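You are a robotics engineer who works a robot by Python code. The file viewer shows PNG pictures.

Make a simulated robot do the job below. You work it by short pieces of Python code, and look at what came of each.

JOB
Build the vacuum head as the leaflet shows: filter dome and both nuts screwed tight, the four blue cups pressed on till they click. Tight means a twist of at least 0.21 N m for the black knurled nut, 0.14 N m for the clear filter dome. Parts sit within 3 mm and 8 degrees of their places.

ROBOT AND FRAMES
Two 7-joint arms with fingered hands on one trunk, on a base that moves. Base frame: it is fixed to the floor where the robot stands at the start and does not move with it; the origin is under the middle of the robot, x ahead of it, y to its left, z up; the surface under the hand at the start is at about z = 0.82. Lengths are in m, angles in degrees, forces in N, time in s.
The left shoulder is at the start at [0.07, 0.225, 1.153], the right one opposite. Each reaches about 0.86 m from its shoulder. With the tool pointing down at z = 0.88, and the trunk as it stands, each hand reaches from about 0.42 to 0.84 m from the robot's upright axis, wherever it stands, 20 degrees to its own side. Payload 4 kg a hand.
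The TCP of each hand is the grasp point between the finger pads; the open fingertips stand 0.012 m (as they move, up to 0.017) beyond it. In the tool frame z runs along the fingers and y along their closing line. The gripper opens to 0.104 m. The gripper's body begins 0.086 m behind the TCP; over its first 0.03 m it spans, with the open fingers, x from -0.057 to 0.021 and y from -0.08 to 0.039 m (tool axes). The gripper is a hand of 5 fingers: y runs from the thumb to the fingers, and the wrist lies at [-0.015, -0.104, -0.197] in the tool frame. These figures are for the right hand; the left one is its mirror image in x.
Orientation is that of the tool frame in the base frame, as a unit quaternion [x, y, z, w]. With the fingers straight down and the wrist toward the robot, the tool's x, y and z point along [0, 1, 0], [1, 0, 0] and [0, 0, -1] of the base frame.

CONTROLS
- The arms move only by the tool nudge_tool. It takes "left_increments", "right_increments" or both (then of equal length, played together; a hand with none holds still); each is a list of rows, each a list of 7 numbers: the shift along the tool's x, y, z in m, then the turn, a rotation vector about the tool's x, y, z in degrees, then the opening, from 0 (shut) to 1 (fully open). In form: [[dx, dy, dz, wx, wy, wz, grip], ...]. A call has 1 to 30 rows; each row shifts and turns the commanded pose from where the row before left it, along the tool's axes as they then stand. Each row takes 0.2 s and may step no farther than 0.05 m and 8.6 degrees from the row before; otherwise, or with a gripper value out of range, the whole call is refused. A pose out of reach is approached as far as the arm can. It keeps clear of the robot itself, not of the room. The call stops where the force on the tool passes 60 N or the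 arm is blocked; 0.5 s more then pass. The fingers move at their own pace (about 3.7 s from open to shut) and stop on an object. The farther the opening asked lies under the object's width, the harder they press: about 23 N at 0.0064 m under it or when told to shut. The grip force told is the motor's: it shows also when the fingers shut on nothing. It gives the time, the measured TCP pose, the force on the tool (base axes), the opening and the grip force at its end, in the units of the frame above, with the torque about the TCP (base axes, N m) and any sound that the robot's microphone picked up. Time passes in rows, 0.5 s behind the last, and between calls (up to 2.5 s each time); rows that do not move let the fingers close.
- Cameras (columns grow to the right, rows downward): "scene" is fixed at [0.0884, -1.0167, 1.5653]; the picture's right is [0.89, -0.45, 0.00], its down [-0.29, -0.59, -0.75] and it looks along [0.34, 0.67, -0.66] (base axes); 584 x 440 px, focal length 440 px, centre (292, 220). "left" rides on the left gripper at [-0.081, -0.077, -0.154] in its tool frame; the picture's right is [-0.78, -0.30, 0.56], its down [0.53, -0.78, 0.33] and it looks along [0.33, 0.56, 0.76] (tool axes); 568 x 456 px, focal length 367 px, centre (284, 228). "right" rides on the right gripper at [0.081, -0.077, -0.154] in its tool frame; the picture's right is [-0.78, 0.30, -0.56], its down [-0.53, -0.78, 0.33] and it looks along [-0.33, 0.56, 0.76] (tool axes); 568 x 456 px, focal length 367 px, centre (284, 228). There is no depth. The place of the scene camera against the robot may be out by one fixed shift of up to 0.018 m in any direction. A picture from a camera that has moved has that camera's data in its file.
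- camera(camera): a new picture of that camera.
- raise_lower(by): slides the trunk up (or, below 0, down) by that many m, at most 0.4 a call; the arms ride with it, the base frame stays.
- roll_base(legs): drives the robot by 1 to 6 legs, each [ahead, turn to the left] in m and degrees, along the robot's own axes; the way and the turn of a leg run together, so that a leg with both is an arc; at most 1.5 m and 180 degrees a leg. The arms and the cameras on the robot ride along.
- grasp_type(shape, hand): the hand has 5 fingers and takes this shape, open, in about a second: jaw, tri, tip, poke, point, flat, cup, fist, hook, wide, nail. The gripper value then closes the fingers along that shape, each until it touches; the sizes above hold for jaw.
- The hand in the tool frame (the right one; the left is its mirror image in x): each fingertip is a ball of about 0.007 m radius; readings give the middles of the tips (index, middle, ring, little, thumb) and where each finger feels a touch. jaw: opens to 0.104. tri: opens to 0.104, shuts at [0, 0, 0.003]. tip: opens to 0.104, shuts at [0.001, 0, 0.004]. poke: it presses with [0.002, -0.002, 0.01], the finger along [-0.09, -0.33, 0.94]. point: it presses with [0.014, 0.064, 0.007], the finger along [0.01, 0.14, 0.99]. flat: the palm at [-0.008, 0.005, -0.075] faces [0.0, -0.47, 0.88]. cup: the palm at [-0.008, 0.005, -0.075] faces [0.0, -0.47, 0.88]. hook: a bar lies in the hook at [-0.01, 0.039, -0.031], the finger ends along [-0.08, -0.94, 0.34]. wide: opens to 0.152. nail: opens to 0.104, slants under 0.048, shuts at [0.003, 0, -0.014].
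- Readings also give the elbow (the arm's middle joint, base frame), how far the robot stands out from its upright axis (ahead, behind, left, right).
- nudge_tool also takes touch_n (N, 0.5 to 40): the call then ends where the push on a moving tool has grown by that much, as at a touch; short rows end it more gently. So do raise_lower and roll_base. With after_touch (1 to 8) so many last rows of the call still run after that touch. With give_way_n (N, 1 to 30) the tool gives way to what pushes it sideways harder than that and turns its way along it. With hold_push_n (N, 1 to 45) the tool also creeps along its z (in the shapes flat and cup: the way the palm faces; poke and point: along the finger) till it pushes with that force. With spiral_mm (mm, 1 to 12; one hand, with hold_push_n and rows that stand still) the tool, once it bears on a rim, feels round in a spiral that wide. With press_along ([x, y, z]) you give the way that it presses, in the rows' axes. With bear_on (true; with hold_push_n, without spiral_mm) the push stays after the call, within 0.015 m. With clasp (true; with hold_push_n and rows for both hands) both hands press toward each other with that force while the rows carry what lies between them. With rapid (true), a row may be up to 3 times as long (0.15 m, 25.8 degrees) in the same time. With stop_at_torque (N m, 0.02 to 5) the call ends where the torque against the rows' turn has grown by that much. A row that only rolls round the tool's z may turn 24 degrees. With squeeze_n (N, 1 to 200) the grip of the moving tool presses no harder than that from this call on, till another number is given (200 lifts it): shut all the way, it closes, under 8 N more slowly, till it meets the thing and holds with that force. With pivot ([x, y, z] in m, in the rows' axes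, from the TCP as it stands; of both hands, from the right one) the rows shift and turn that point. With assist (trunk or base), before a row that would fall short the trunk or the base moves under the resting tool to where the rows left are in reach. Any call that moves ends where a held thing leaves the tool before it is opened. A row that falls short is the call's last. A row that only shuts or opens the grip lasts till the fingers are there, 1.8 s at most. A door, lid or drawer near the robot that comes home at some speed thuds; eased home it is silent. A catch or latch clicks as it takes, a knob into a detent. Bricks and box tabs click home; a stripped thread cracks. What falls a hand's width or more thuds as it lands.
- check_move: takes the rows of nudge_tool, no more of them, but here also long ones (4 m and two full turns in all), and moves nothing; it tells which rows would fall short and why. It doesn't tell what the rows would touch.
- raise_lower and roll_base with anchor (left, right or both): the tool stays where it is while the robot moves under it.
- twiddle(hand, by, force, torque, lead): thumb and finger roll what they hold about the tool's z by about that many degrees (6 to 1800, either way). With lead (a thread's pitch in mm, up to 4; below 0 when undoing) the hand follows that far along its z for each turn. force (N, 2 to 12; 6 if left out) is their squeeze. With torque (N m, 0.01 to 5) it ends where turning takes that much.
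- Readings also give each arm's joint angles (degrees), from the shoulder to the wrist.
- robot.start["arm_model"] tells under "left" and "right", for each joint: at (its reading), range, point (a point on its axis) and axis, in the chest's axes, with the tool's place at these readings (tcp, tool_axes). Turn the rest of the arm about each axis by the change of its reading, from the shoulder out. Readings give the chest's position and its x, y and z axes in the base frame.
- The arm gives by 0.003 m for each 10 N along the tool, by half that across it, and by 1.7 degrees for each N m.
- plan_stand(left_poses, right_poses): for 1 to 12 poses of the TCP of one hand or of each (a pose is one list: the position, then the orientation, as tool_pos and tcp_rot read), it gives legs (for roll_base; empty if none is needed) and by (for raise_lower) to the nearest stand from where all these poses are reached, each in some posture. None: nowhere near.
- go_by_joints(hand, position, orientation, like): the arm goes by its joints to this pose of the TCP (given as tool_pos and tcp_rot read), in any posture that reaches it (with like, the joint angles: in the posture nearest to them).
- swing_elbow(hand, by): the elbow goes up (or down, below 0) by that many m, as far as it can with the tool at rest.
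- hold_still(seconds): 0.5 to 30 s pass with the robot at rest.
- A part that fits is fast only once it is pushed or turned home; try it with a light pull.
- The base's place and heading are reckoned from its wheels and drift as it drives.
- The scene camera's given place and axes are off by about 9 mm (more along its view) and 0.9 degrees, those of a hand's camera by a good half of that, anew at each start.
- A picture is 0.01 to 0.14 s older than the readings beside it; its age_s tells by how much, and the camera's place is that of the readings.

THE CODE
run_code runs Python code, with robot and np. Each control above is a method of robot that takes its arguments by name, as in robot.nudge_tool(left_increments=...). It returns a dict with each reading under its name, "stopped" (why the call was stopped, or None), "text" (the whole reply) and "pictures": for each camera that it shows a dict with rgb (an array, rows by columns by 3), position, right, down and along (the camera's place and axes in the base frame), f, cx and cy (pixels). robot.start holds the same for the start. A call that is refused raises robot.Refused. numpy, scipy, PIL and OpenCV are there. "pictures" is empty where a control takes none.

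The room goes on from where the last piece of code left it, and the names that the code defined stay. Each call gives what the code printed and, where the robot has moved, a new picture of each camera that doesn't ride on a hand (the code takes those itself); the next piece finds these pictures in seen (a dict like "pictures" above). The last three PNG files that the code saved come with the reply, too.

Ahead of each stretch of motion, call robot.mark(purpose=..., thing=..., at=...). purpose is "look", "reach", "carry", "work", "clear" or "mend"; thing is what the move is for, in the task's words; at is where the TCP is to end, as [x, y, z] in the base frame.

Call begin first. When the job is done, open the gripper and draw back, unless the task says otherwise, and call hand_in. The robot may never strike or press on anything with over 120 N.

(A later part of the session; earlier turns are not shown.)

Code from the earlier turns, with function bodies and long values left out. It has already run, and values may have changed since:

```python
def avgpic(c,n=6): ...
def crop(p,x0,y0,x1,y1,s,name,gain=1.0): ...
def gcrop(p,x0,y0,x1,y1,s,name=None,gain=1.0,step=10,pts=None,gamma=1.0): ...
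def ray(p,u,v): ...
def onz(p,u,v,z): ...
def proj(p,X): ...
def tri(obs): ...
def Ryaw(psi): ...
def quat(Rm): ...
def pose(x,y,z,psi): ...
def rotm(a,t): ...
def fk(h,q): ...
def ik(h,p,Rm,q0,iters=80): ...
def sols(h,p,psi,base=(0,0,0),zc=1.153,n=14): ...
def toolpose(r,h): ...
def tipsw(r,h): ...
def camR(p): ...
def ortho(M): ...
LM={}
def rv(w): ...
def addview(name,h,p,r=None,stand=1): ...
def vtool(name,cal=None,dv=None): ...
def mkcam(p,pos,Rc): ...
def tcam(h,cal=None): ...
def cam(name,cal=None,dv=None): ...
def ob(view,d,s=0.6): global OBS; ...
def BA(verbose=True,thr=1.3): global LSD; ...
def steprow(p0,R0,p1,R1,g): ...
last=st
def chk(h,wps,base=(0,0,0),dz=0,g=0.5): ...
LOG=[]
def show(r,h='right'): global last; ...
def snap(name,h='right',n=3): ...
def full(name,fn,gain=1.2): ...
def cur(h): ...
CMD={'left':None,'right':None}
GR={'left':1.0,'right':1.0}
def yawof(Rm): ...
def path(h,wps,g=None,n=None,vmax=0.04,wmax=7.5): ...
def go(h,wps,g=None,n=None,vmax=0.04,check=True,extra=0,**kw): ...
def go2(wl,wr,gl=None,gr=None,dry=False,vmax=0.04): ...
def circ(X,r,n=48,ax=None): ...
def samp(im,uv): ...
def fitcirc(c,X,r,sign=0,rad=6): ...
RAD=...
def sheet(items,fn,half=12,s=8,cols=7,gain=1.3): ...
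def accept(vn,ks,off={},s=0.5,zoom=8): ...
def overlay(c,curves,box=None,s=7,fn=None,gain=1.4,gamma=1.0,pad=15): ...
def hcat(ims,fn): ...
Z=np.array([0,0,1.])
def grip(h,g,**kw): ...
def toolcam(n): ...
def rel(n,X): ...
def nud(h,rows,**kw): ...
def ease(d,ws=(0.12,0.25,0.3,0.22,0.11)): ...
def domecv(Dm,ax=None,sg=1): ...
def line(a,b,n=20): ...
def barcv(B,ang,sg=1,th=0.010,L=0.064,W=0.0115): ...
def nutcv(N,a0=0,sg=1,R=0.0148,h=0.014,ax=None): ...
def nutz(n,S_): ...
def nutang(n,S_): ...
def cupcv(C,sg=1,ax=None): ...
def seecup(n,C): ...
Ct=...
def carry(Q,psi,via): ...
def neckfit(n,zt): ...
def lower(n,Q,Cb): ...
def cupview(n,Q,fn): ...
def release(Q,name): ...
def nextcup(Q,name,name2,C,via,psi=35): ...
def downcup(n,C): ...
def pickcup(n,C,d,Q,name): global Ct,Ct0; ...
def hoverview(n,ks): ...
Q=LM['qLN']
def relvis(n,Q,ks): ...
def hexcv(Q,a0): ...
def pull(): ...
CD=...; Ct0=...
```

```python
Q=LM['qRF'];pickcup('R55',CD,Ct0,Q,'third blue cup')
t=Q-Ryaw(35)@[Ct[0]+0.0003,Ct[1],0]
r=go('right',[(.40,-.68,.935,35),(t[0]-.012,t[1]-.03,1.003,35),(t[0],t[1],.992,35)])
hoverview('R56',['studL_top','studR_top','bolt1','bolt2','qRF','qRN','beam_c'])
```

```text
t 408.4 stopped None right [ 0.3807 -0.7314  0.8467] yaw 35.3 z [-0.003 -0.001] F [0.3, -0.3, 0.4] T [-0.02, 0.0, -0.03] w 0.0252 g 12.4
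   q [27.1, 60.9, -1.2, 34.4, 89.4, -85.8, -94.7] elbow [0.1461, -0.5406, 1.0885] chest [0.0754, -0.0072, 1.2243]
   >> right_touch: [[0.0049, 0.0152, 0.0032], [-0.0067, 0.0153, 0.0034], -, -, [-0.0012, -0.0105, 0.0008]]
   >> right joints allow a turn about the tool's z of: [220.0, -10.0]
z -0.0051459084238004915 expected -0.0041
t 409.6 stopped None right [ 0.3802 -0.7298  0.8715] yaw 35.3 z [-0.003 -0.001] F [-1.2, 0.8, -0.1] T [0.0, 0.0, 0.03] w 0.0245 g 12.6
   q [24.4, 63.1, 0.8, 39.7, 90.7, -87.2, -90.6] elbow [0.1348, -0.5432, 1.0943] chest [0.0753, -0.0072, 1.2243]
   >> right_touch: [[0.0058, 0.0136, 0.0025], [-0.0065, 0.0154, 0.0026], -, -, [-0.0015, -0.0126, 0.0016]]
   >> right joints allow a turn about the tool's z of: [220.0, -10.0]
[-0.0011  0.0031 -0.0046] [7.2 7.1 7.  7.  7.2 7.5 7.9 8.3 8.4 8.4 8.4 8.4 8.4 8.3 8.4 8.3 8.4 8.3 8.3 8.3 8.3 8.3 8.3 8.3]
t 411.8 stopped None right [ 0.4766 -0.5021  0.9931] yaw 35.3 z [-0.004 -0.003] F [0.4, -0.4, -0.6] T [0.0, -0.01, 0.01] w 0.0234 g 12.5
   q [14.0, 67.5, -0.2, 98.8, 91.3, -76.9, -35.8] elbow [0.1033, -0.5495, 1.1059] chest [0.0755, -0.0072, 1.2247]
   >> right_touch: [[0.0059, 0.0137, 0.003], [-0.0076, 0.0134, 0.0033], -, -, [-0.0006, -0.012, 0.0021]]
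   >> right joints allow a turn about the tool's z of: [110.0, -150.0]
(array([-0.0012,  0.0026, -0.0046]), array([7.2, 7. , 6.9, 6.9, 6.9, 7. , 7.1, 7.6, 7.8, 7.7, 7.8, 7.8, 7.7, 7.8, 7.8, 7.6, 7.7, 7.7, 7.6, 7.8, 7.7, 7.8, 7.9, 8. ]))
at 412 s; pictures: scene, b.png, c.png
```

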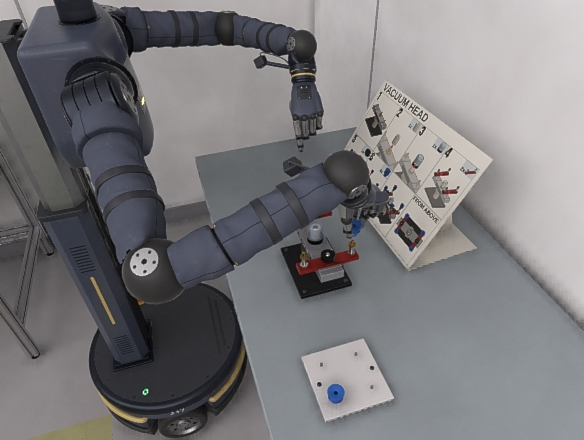

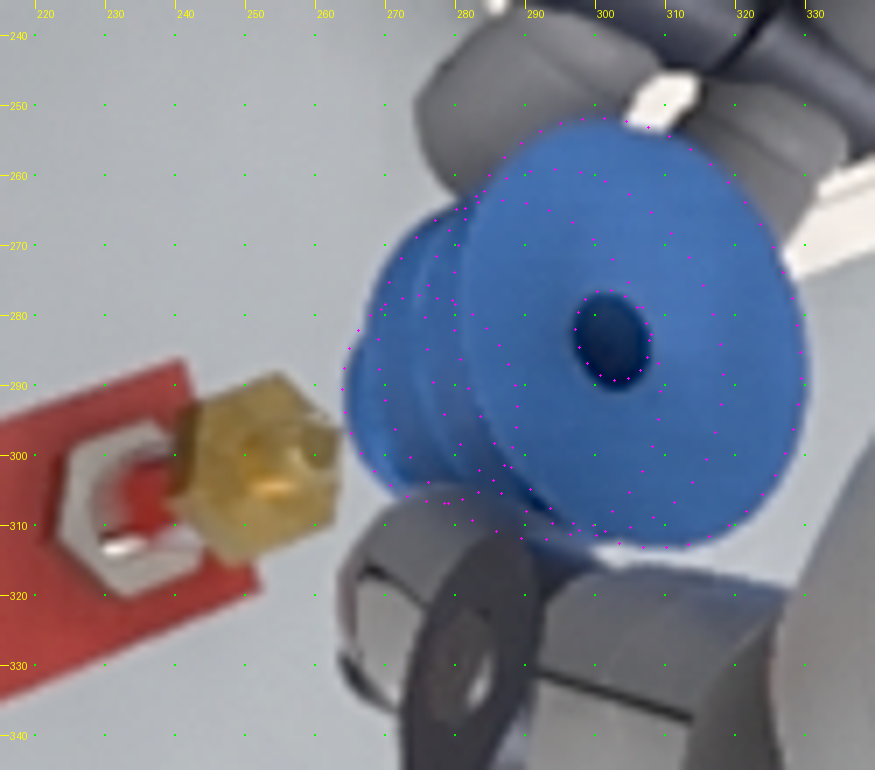

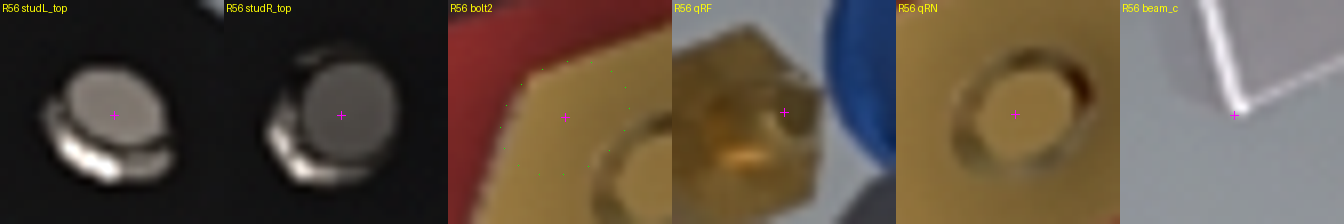

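```python
accept('R56',[],{'studL_top':(1,-10),'studR_top':(9,-6),'qRF':(8,-3),'qRN':(10,-2)});accept('R56',[],{'beam_c':(7,-1)},s=1.0)
BA(['qRF','qRN']);Q=LM['qRF']
def lower(n,Q,Cb,k=0.75):
    d=rel(n,Q);e=d-Cb;print('barb',d,'move',e);assert np.linalg.norm(e[:2])<0.005
    return nud('right',[[k*e[0]/3,k*e[1]/3,(e[2]-0.0025)/3]]*3+[[0,0,0.0009]]*17,touch_n=4.5)
robot.mark(purpose='work',thing='third blue cup',at=[float(Q[0]),float(Q[1]),0.9675])
r=lower('R56',Q,np.array([-0.0011,0.0028,0.019]))
cupview('R57',Q,'a.png')
```

```text
cost 153.0 n 388
scene [  2.8 -11.7   9.3  14.   19.7  -5.1] +- [2.2 2.  2.6 2.6 2.7 1.5]
right [-0.2  0.1  7.8 12.4 -1.1  0.3] +- [0.3 0.3 0.4 0.9 0.9 0.9]
left [-0.6  3.5 -0.3  4.8  3.1  1.3] +- [0.4 0.4 0.5 1.  1.1 1.2]
stand0 [-0.5 -0.   5.3] +- [0.6 0.7 1.2]
  res S leaf_br [-1.7 -0.3]
  res R21 leaf_br [-1.8  1.8]
qRF [ 0.4785 -0.5019  0.9576] [0.4 0.3 0.5]
qRN [ 0.3758 -0.486   0.9575] [0.3 0.3 0.5]
barb [-0.0007  0.0021  0.0356] move [ 0.0004 -0.0007  0.0166]
t 415.8 stopped stopped in row 18 (right hand): the force on the tool changed by as much as was asked; the commanded pose now lies on the row's line, as far along as the tool got right [ 0.4756 -0.5031  0.9681] yaw 35.3 z [-0.002  0.001] F [1.8, 1.5, 1.1] T [0.05, -0.06, -0.01] w 0.0233 g 18.3
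   q [10.6, 66.1, 0.3, 98.1, 90.2, -74.5, -38.0] elbow [0.098, -0.5421, 1.0951] chest [0.0755, -0.0068, 1.2246]
   >> right_touch: [[0.0065, 0.0147, 0.003], [-0.007, 0.0152, 0.0028], -, -, [-0.001, -0.0103, 0.0008]]
   >> right joints allow a turn about the tool's z of: [180.0, -150.0]
   >> heard: snap
   >> stopped in row 18 (right hand): the force on the tool changed by as much as was asked; the commanded pose now lies on the row's line, as far along as the tool got
[ 0.4757 -0.5038  0.9681] barb [-0.0001  0.0034  0.0106] [-0.0017  0.0036 -0.0046]
at 416 s; pictures: scene, a.png
```

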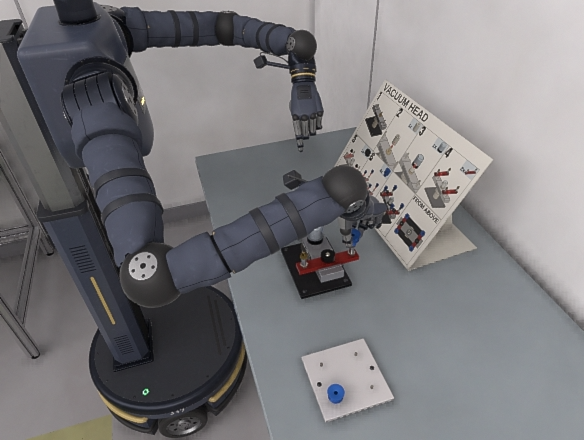

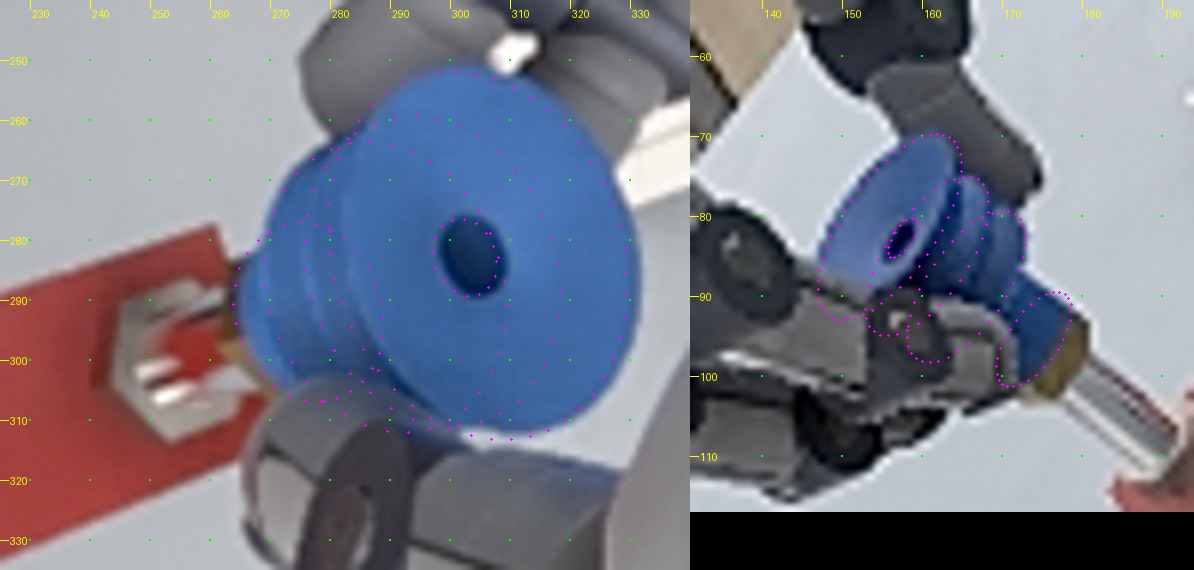

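```python
def pull():
    r=nud('right',[[0,0,-0.0008]]*2+[[0,0,0]]*3);return r['right_mean force'][2]<-1.2 and 'heard' not in r['text']
if pull():
    CC=LM['cupC'];r=nextcup(Q,'third blue cup','fourth blue cup',CC,[(.41,-.59,.992,33),(.33,-.695,.935,31)],psi=30)
    snap('R58');X,d=seecup('R58',CC);assert np.linalg.norm(d[:2])<0.006
    r=nud('right',[w+[0,0,0,0.42] for w in ease([0.6*(d[0]+0.0007),0.6*(d[1]-0.002),d[2]+0.0035],(0.18,0.34,0.32,0.16))])
    snap('R58b');X,Ct0=seecup('R58b',CC)
    overlay(cam('R58b'),cupcv(X),box=(220,205,365,385),s=4,gain=1.5,gamma=0.8,fn='a.png')
```

```text
t 416.9 stopped None right [ 0.4756 -0.5031  0.9683] yaw 35.3 z [-0.003 -0.001] F [2.5, 0.2, -0.2] T [0.01, -0.05, -0.01] w 0.0233 g 18.3
   q [10.5, 66.2, 0.4, 98.3, 90.2, -74.5, -37.7] elbow [0.096, -0.5443, 1.0976] chest [0.077, -0.0069, 1.2241]
   >> left_mean force: [-0.08, 0.2, 0.21]
   >> right_mean force: [2.72, 0.15, -0.61]
   >> right_touch: [[0.006, 0.0154, 0.003], [-0.0066, 0.0149, 0.0031], -, -, [-0.0009, -0.0108, 0.0023]]
   >> right joints allow a turn about the tool's z of: [180.0, -150.0]
at 417 s; pictures: scene
```

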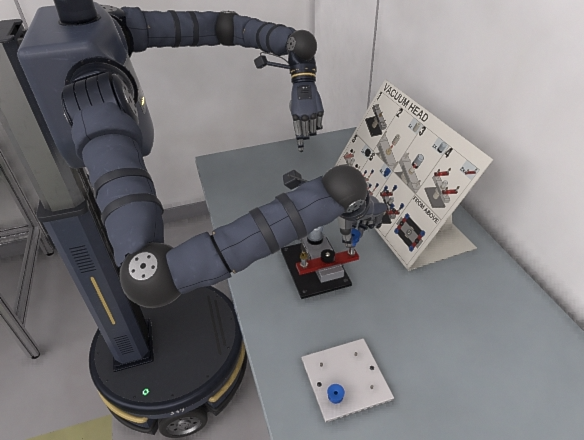

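```python
r=nud('right',[[0,0,-0.0012]]+[[0,0,0]]*3)
if r['right_mean force'][2]<-1.5 and 'heard' not in r['text']:
    CC=LM['cupC'];r=nextcup(Q,'third blue cup','fourth blue cup',CC,[(.41,-.59,.992,33),(.33,-.695,.935,31)],psi=30)
    snap('R58');X,d=seecup('R58',CC);assert np.linalg.norm(d[:2])<0.006
    r=nud('right',[w+[0,0,0,0.42] for w in ease([0.6*(d[0]+0.0007),0.6*(d[1]-0.002),d[2]+0.0035],(0.18,0.34,0.32,0.16))])
    snap('R58b');X,Ct0=seecup('R58b',CC)
    overlay(cam('R58b'),cupcv(X),box=(220,205,365,385),s=4,gain=1.5,gamma=0.8,fn='a.png')
```

```text
t 417.8 stopped None right [ 0.4756 -0.5032  0.9685] yaw 35.3 z [-0.003 -0.001] F [2.9, -0.1, -2.8] T [0.01, -0.03, 0.03] w 0.023 g 17.6
   q [10.6, 66.2, 0.4, 98.3, 90.2, -74.6, -37.7] elbow [0.0968, -0.544, 1.098] chest [0.0771, -0.0072, 1.2241]
   >> left_mean force: [0.04, -0.05, 0.08]
   >> right_mean force: [2.86, 0.1, -2.73]
   >> right_touch: [[0.0058, 0.0147, 0.0036], [-0.0062, 0.0159, 0.0028], -, -, [-0.0013, -0.0108, 0.0018]]
   >> right joints allow a turn about the tool's z of: [180.0, -150.0]
t 420.0 stopped None right [ 0.4747 -0.5018  1.003 ] yaw 35.3 z [-0.003 -0.001] F [0.1, 0.1, 0.6] T [0.01, 0.02, 0.01] w 0.0459 g 0.0
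   q [14.2, 68.2, 0.5, 99.3, 92.0, -77.7, -35.2] elbow [0.1001, -0.5511, 1.1089] chest [0.0766, -0.0068, 1.2243]
   >> right joints allow a turn about the tool's z of: [110.0, -150.0]
t 422.6 stopped None right [ 0.3142 -0.7194  0.879 ] yaw 29.9 z [0.003 0.001] F [0.5, 0.7, -0.1] T [-0.04, -0.04, 0.01] w 0.0459 g 0.0
   q [-8.8, 62.1, 30.8, 59.0, 92.7, -85.9, -81.9] elbow [0.0507, -0.5283, 1.0802] chest [0.0765, -0.0068, 1.2243]
   >> right joints allow a turn about the tool's z of: [240.0, -60.0]
cup [ 0.3138 -0.7188  0.8514] [ 0.0006 -0.0002  0.029 ] blue
t 423.7 stopped None right [ 0.3114 -0.7201  0.8475] yaw 29.9 z [0.003 0.001] F [0.1, -1.3, -0.5] T [0.0, 0.01, -0.01] w 0.0436 g 0.1
   q [-7.2, 60.7, 26.9, 55.3, 93.0, -83.3, -85.7] elbow [0.054, -0.5267, 1.0684] chest [0.0765, -0.007, 1.2244]
   >> right joints allow a turn about the tool's z of: [250.0, -40.0]
cup [ 0.3143 -0.719   0.8514] [-0.0006  0.0026 -0.0028] blue
at 424 s; pictures: scene, a.png
```

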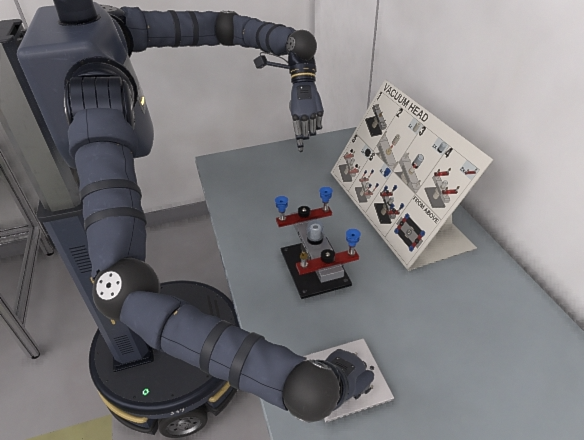

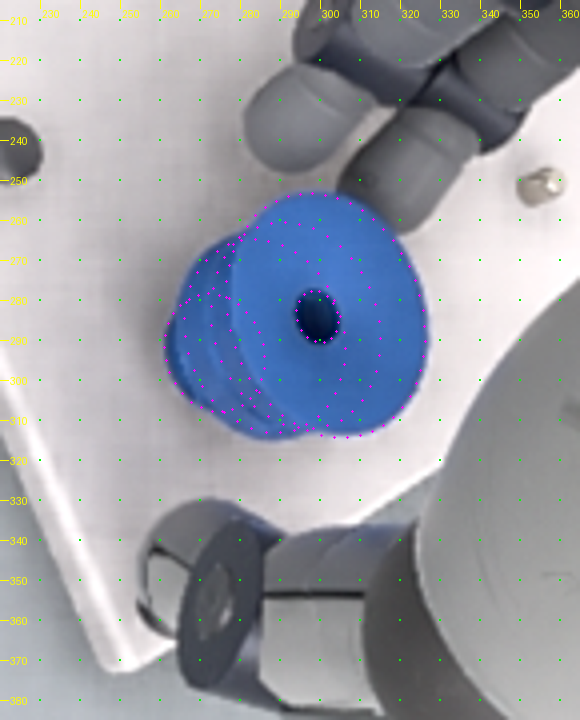

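```python
Q=LM['qRN'];pickcup('R59',CC,np.array([-0.0005,0.0021,-0.0034]),Q,'fourth blue cup')
t=Q-Ryaw(35)@[Ct[0]+0.0003,Ct[1],0]
r=go('right',[(.325,-.67,.935,31),(t[0]-.008,t[1]-.03,1.003,35),(t[0],t[1],.992,35)])
hoverview('R60',['studL_top','studR_top','bolt1','bolt2','qRN','beam_c'])
```

```text
t 425.2 stopped None right [ 0.3117 -0.7188  0.8476] yaw 29.9 z [0.003 0.001] F [-0.2, -0.6, 0.1] T [-0.02, -0.01, -0.01] w 0.0239 g 17.7
   q [-7.4, 60.7, 27.1, 55.4, 93.0, -83.2, -85.7] elbow [0.05, -0.5262, 1.0715] chest [0.0765, -0.0069, 1.2244]
   >> right_touch: [[0.0058, 0.015, 0.003], [-0.0072, 0.0147, 0.0031], -, -, [0.0003, -0.0109, 0.0015]]
   >> right joints allow a turn about the tool's z of: [180.0, -40.0]
z -0.003958655280173625 expected -0.0041
t 426.4 stopped None right [ 0.3113 -0.719   0.8743] yaw 29.9 z [0.003 0.001] F [0.0, 1.1, -0.1] T [0.01, 0.04, 0.02] w 0.0234 g 18.2
   q [-9.6, 62.2, 30.3, 58.6, 93.6, -85.0, -82.6] elbow [0.0459, -0.5284, 1.0812] chest [0.0765, -0.0069, 1.2244]
   >> right_touch: [[0.0053, 0.0155, 0.0018], [-0.0077, 0.0154, 0.0026], -, -, [-0.0001, -0.0107, 0.0013]]
   >> right joints allow a turn about the tool's z of: [170.0, -50.0]
[-0.0018  0.0037 -0.004 ] [7.6 7.1 6.8 6.6 6.4 6.5 6.6 7.5 8.1 8.2 8.2 8.3 8.3 8.2 8.3 8.3 8.3 8.3 8.1 8.1 8.1 8.  7.9 7.9]
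t 428.7 stopped None right [ 0.3731 -0.4868  0.9918] yaw 34.9 z [0.003 0.001] F [1.0, -1.0, -0.2] T [-0.01, -0.01, 0.01] w 0.023 g 17.9
   q [-21.2, 58.3, 39.0, 116.2, 90.7, -84.5, -35.9] elbow [0.0142, -0.515, 1.0669] chest [0.0765, -0.0068, 1.2247]
   >> right_touch: [[0.005, 0.0138, 0.0022], [-0.0079, 0.0149, 0.0024], -, -, [-0.0014, -0.0113, 0.0013]]
   >> right joints allow a turn about the tool's z of: [110.0, -160.0]
(array([-0.0024,  0.0035, -0.004 ]), array([6.9, 6.9, 6.7, 7. , 7.2, 7.2, 7.6, 8.1, 8.2, 8.3, 8.3, 8.3, 8.3, 8.3, 8.6, 8.7, 8.3, 8.1, 8. , 7.9, 8.1, 8.1, 8. , 8.1]))
at 429 s; pictures: scene, b.png, c.png
```

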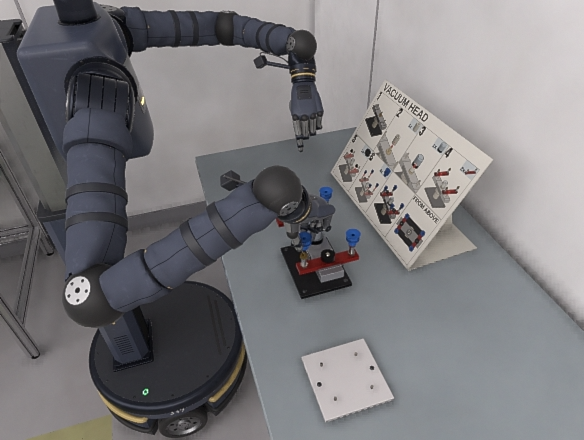

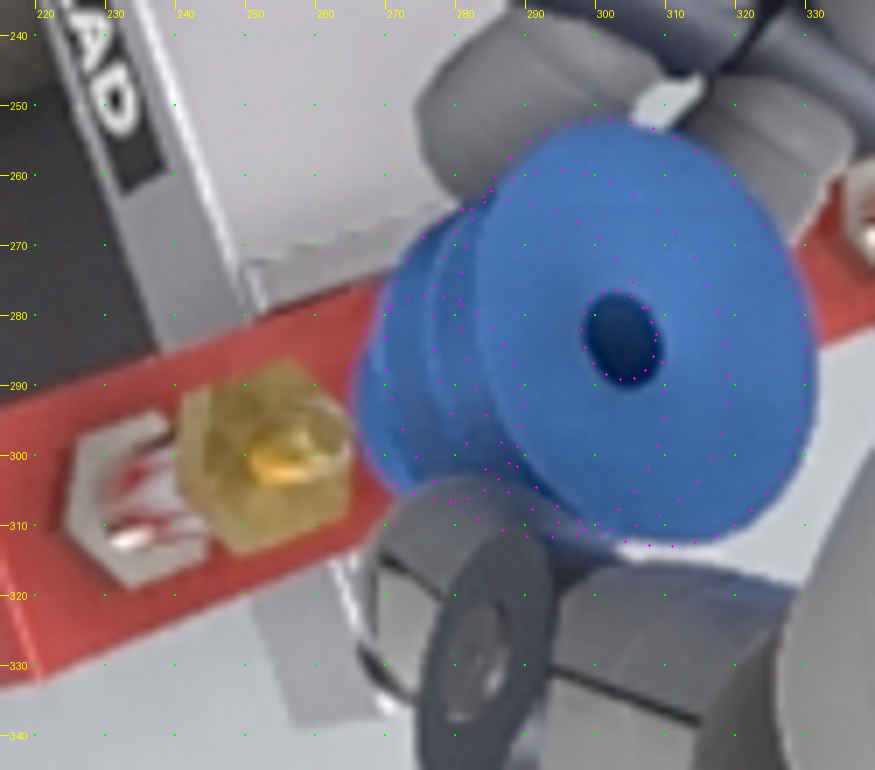

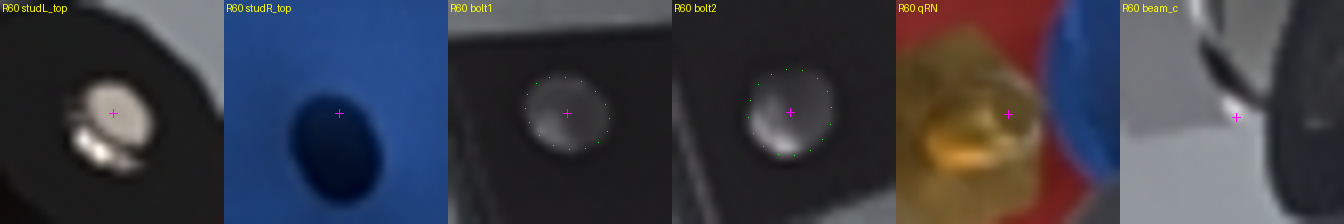

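```python
accept('R60',['bolt1','bolt2'],{'studL_top':(6,0),'qRN':(4,-2)})
BA(['qRN']);Q=LM['qRN']
robot.mark(purpose='work',thing='fourth blue cup',at=[float(Q[0]),float(Q[1]),0.968])
r=lower('R60',Q,np.array([-0.002,0.0035,0.0195]))
cupview('R61',Q,'a.png')
```

```text
cost 154.7 n 396
scene [  2.8 -11.7   9.3  14.   19.7  -5.1] +- [2.2 2.  2.6 2.6 2.7 1.5]
right [-0.1  0.1  7.9 12.4 -1.1  0.3] +- [0.3 0.3 0.4 0.9 0.9 0.9]
left [-0.6  3.5 -0.3  4.8  3.   1.3] +- [0.4 0.4 0.5 1.  1.1 1.2]
stand0 [-0.5 -0.   5.3] +- [0.6 0.7 1.2]
  res S leaf_br [-1.7 -0.3]
  res R21 leaf_br [-1.8  1.8]
qRN [ 0.3758 -0.4859  0.9576] [0.2 0.3 0.5]
barb [-0.0006  0.0026  0.0339] move [ 0.0014 -0.0009  0.0144]
t 433.0 stopped stopped in row 19 (right hand): the force on the tool changed by as much as was asked; the commanded pose now lies on the row's line, as far along as the tool got right [ 0.3729 -0.4855  0.968 ] yaw 34.9 z [0.007 0.001] F [0.4, -0.5, 0.9] T [0.03, -0.05, 0.01] w 0.023 g 18.1
   q [-23.1, 56.9, 37.4, 115.6, 89.2, -81.8, -38.2] elbow [0.0048, -0.5094, 1.0618] chest [0.0765, -0.0065, 1.2239]
   >> right_touch: [[0.0054, 0.0146, 0.0033], [-0.0067, 0.0156, 0.0026], -, -, [-0.0003, -0.0109, 0.001]]
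   >> right joints allow a turn about the tool's z of: [120.0, -160.0]
   >> heard: snap
   >> stopped in row 19 (right hand): the force on the tool changed by as much as was asked; the commanded pose now lies on the row's line, as far along as the tool got
[ 0.3721 -0.4863  0.9684] barb [-0.0018  0.0032  0.0108] [-0.002   0.0037 -0.004 ]
at 433 s; pictures: scene, a.png
```

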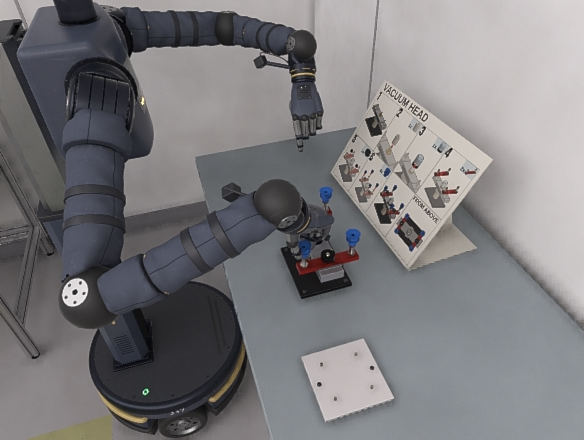

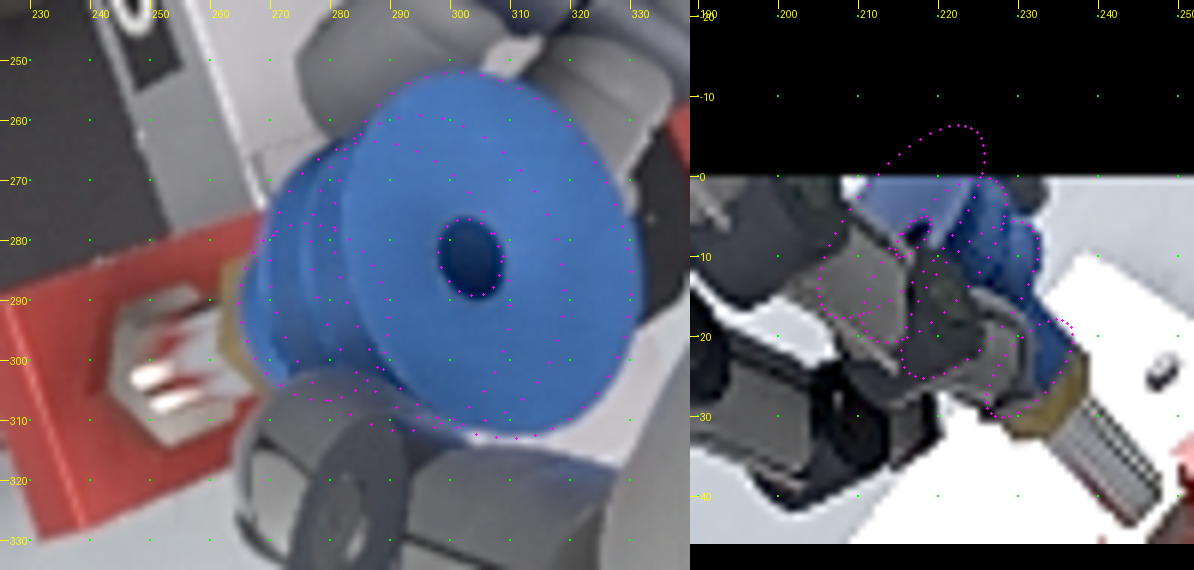

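```python
r=nud('right',[[0,0,-0.0011]]*2+[[0,0,0]]*3)
if r['right_mean force'][2]<-1.2 and 'heard' not in r['text']:
    rows,e=release(Q,'fourth blue cup')
    robot.mark(purpose='clear',thing='fourth blue cup',at=[0.335,-0.53,1.07])
    CMD['right']=e;rows2,e2=path('right',[(.335,-.53,1.07,30)],g=1.0,vmax=0.025)
    t=robot.check_move(right_increments=rows+rows2)['text'];print(t.split('\n')[0])
    if 'short' not in t:
        r=robot.nudge_tool(right_increments=rows+rows2);show(r);GR['right']=1.0
        snap('R62');snap('L31','left');ims=[]
        for n in['R62','L31']:
            cv=sum([cupcv(LM[k]+0.0148*Z)[:2] for k in['qLN','qLF','qRN','qRF']],[])+[circ(LM[k]*[1,1,0]+0.9352*Z,0.0148) for k in['studL_top','studR_top']]+[circ(LM['spig_top']*[1,1,0]+0.9105*Z,0.0183)]
            overlay(cam(n),cv,s=4.5,gain=1.3,pad=22,fn='a.png' if n=='R62' else 'b.png')
        for k in['qLN','qLF','qRN','qRF']:
            X=LM[k]+0.0148*Z
            Y,e=tri([(cam(n),*fitcirc(cam(n),X,0.0032,1,4)[0]) for n in['R62','L31']]);print(k,((Y-X)*1000).round(1),e)
print([l for x in LOG for l in x['text'].split('\n') if 'heard' in l])
```

```text
t 434.0 stopped None right [ 0.3724 -0.4855  0.9684] yaw 34.8 z [0.006 0.003] F [3.8, 2.7, -4.4] T [0.04, -0.02, -0.02] w 0.023 g 18.0
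   q [-23.2, 56.8, 37.8, 115.7, 89.3, -82.0, -38.2] elbow [0.0045, -0.5074, 1.0623] chest [0.0758, -0.0068, 1.2239]
   >> left_mean force: [0.16, 0.15, -0.1]
   >> right_mean force: [3.19, 2.21, -3.65]
   >> right_touch: [[0.005, 0.0153, 0.0025], [-0.0072, 0.0149, 0.0037], -, -, [0.0, -0.0117, 0.001]]
   >> right joints allow a turn about the tool's z of: [120.0, -160.0]
every row is in reach
t 438.1 stopped None right [ 0.3361 -0.5296  1.0704] yaw 30.0 z [-0.007 -0.005] F [0.0, -0.2, 0.5] T [0.0, -0.01, 0.02] w 0.1023 g 0.0
   q [-21.3, 61.2, 55.6, 113.0, 96.7, -97.6, -32.2] elbow [0.0153, -0.5265, 1.0837] chest [0.0763, -0.0052, 1.2236]
   >> right joints allow a turn about the tool's z of: [110.0, -150.0]
qLN [ 0.1 -1.   0.8] [array([0.2, 0. ]), array([ 0.2, -0.1])]
qLF [ 0.8 -0.6  0.9] [array([ 0.2, -0. ]), array([ 0.2, -0. ])]
qRN [ 0.4 -0.7  0.8] [array([ 0.2, -0. ]), array([ 0.2, -0. ])]
qRF [0.2 2.4 2.1] [array([ 0.5, -0.1]), array([ 0.4, -0. ])]
['heard: snap', 'heard: snap', 'heard: snap', 'heard: snap']
at 438 s; pictures: scene, a.png, b.png
```

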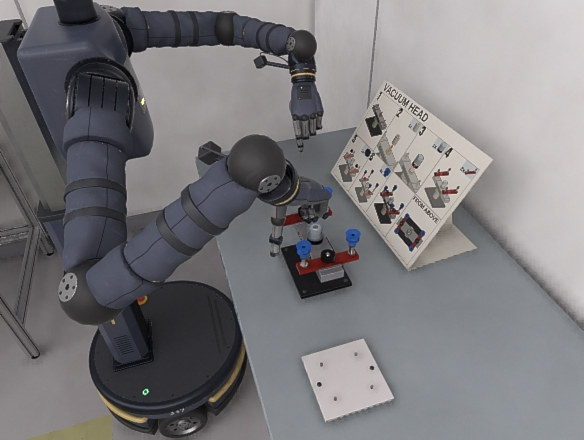

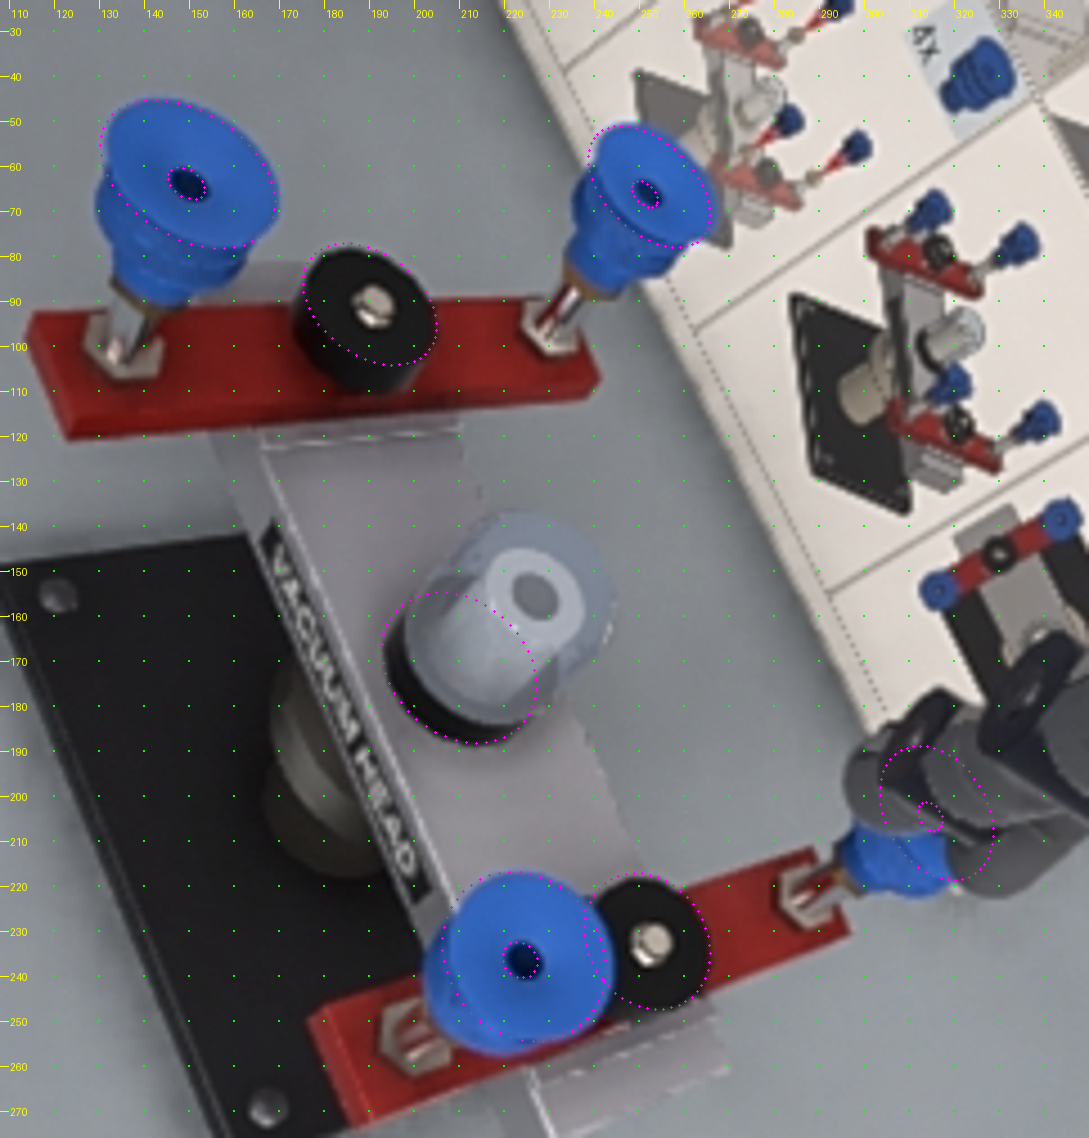

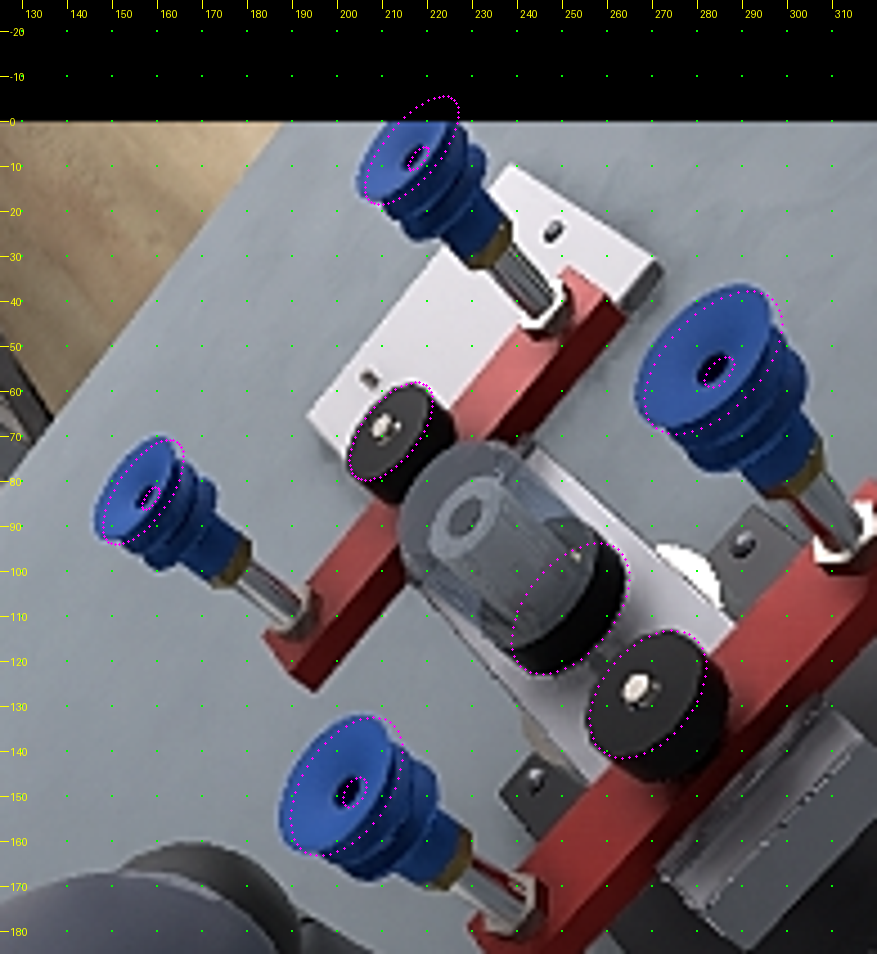

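Request:
hand_in()

```text
Handed in.
```

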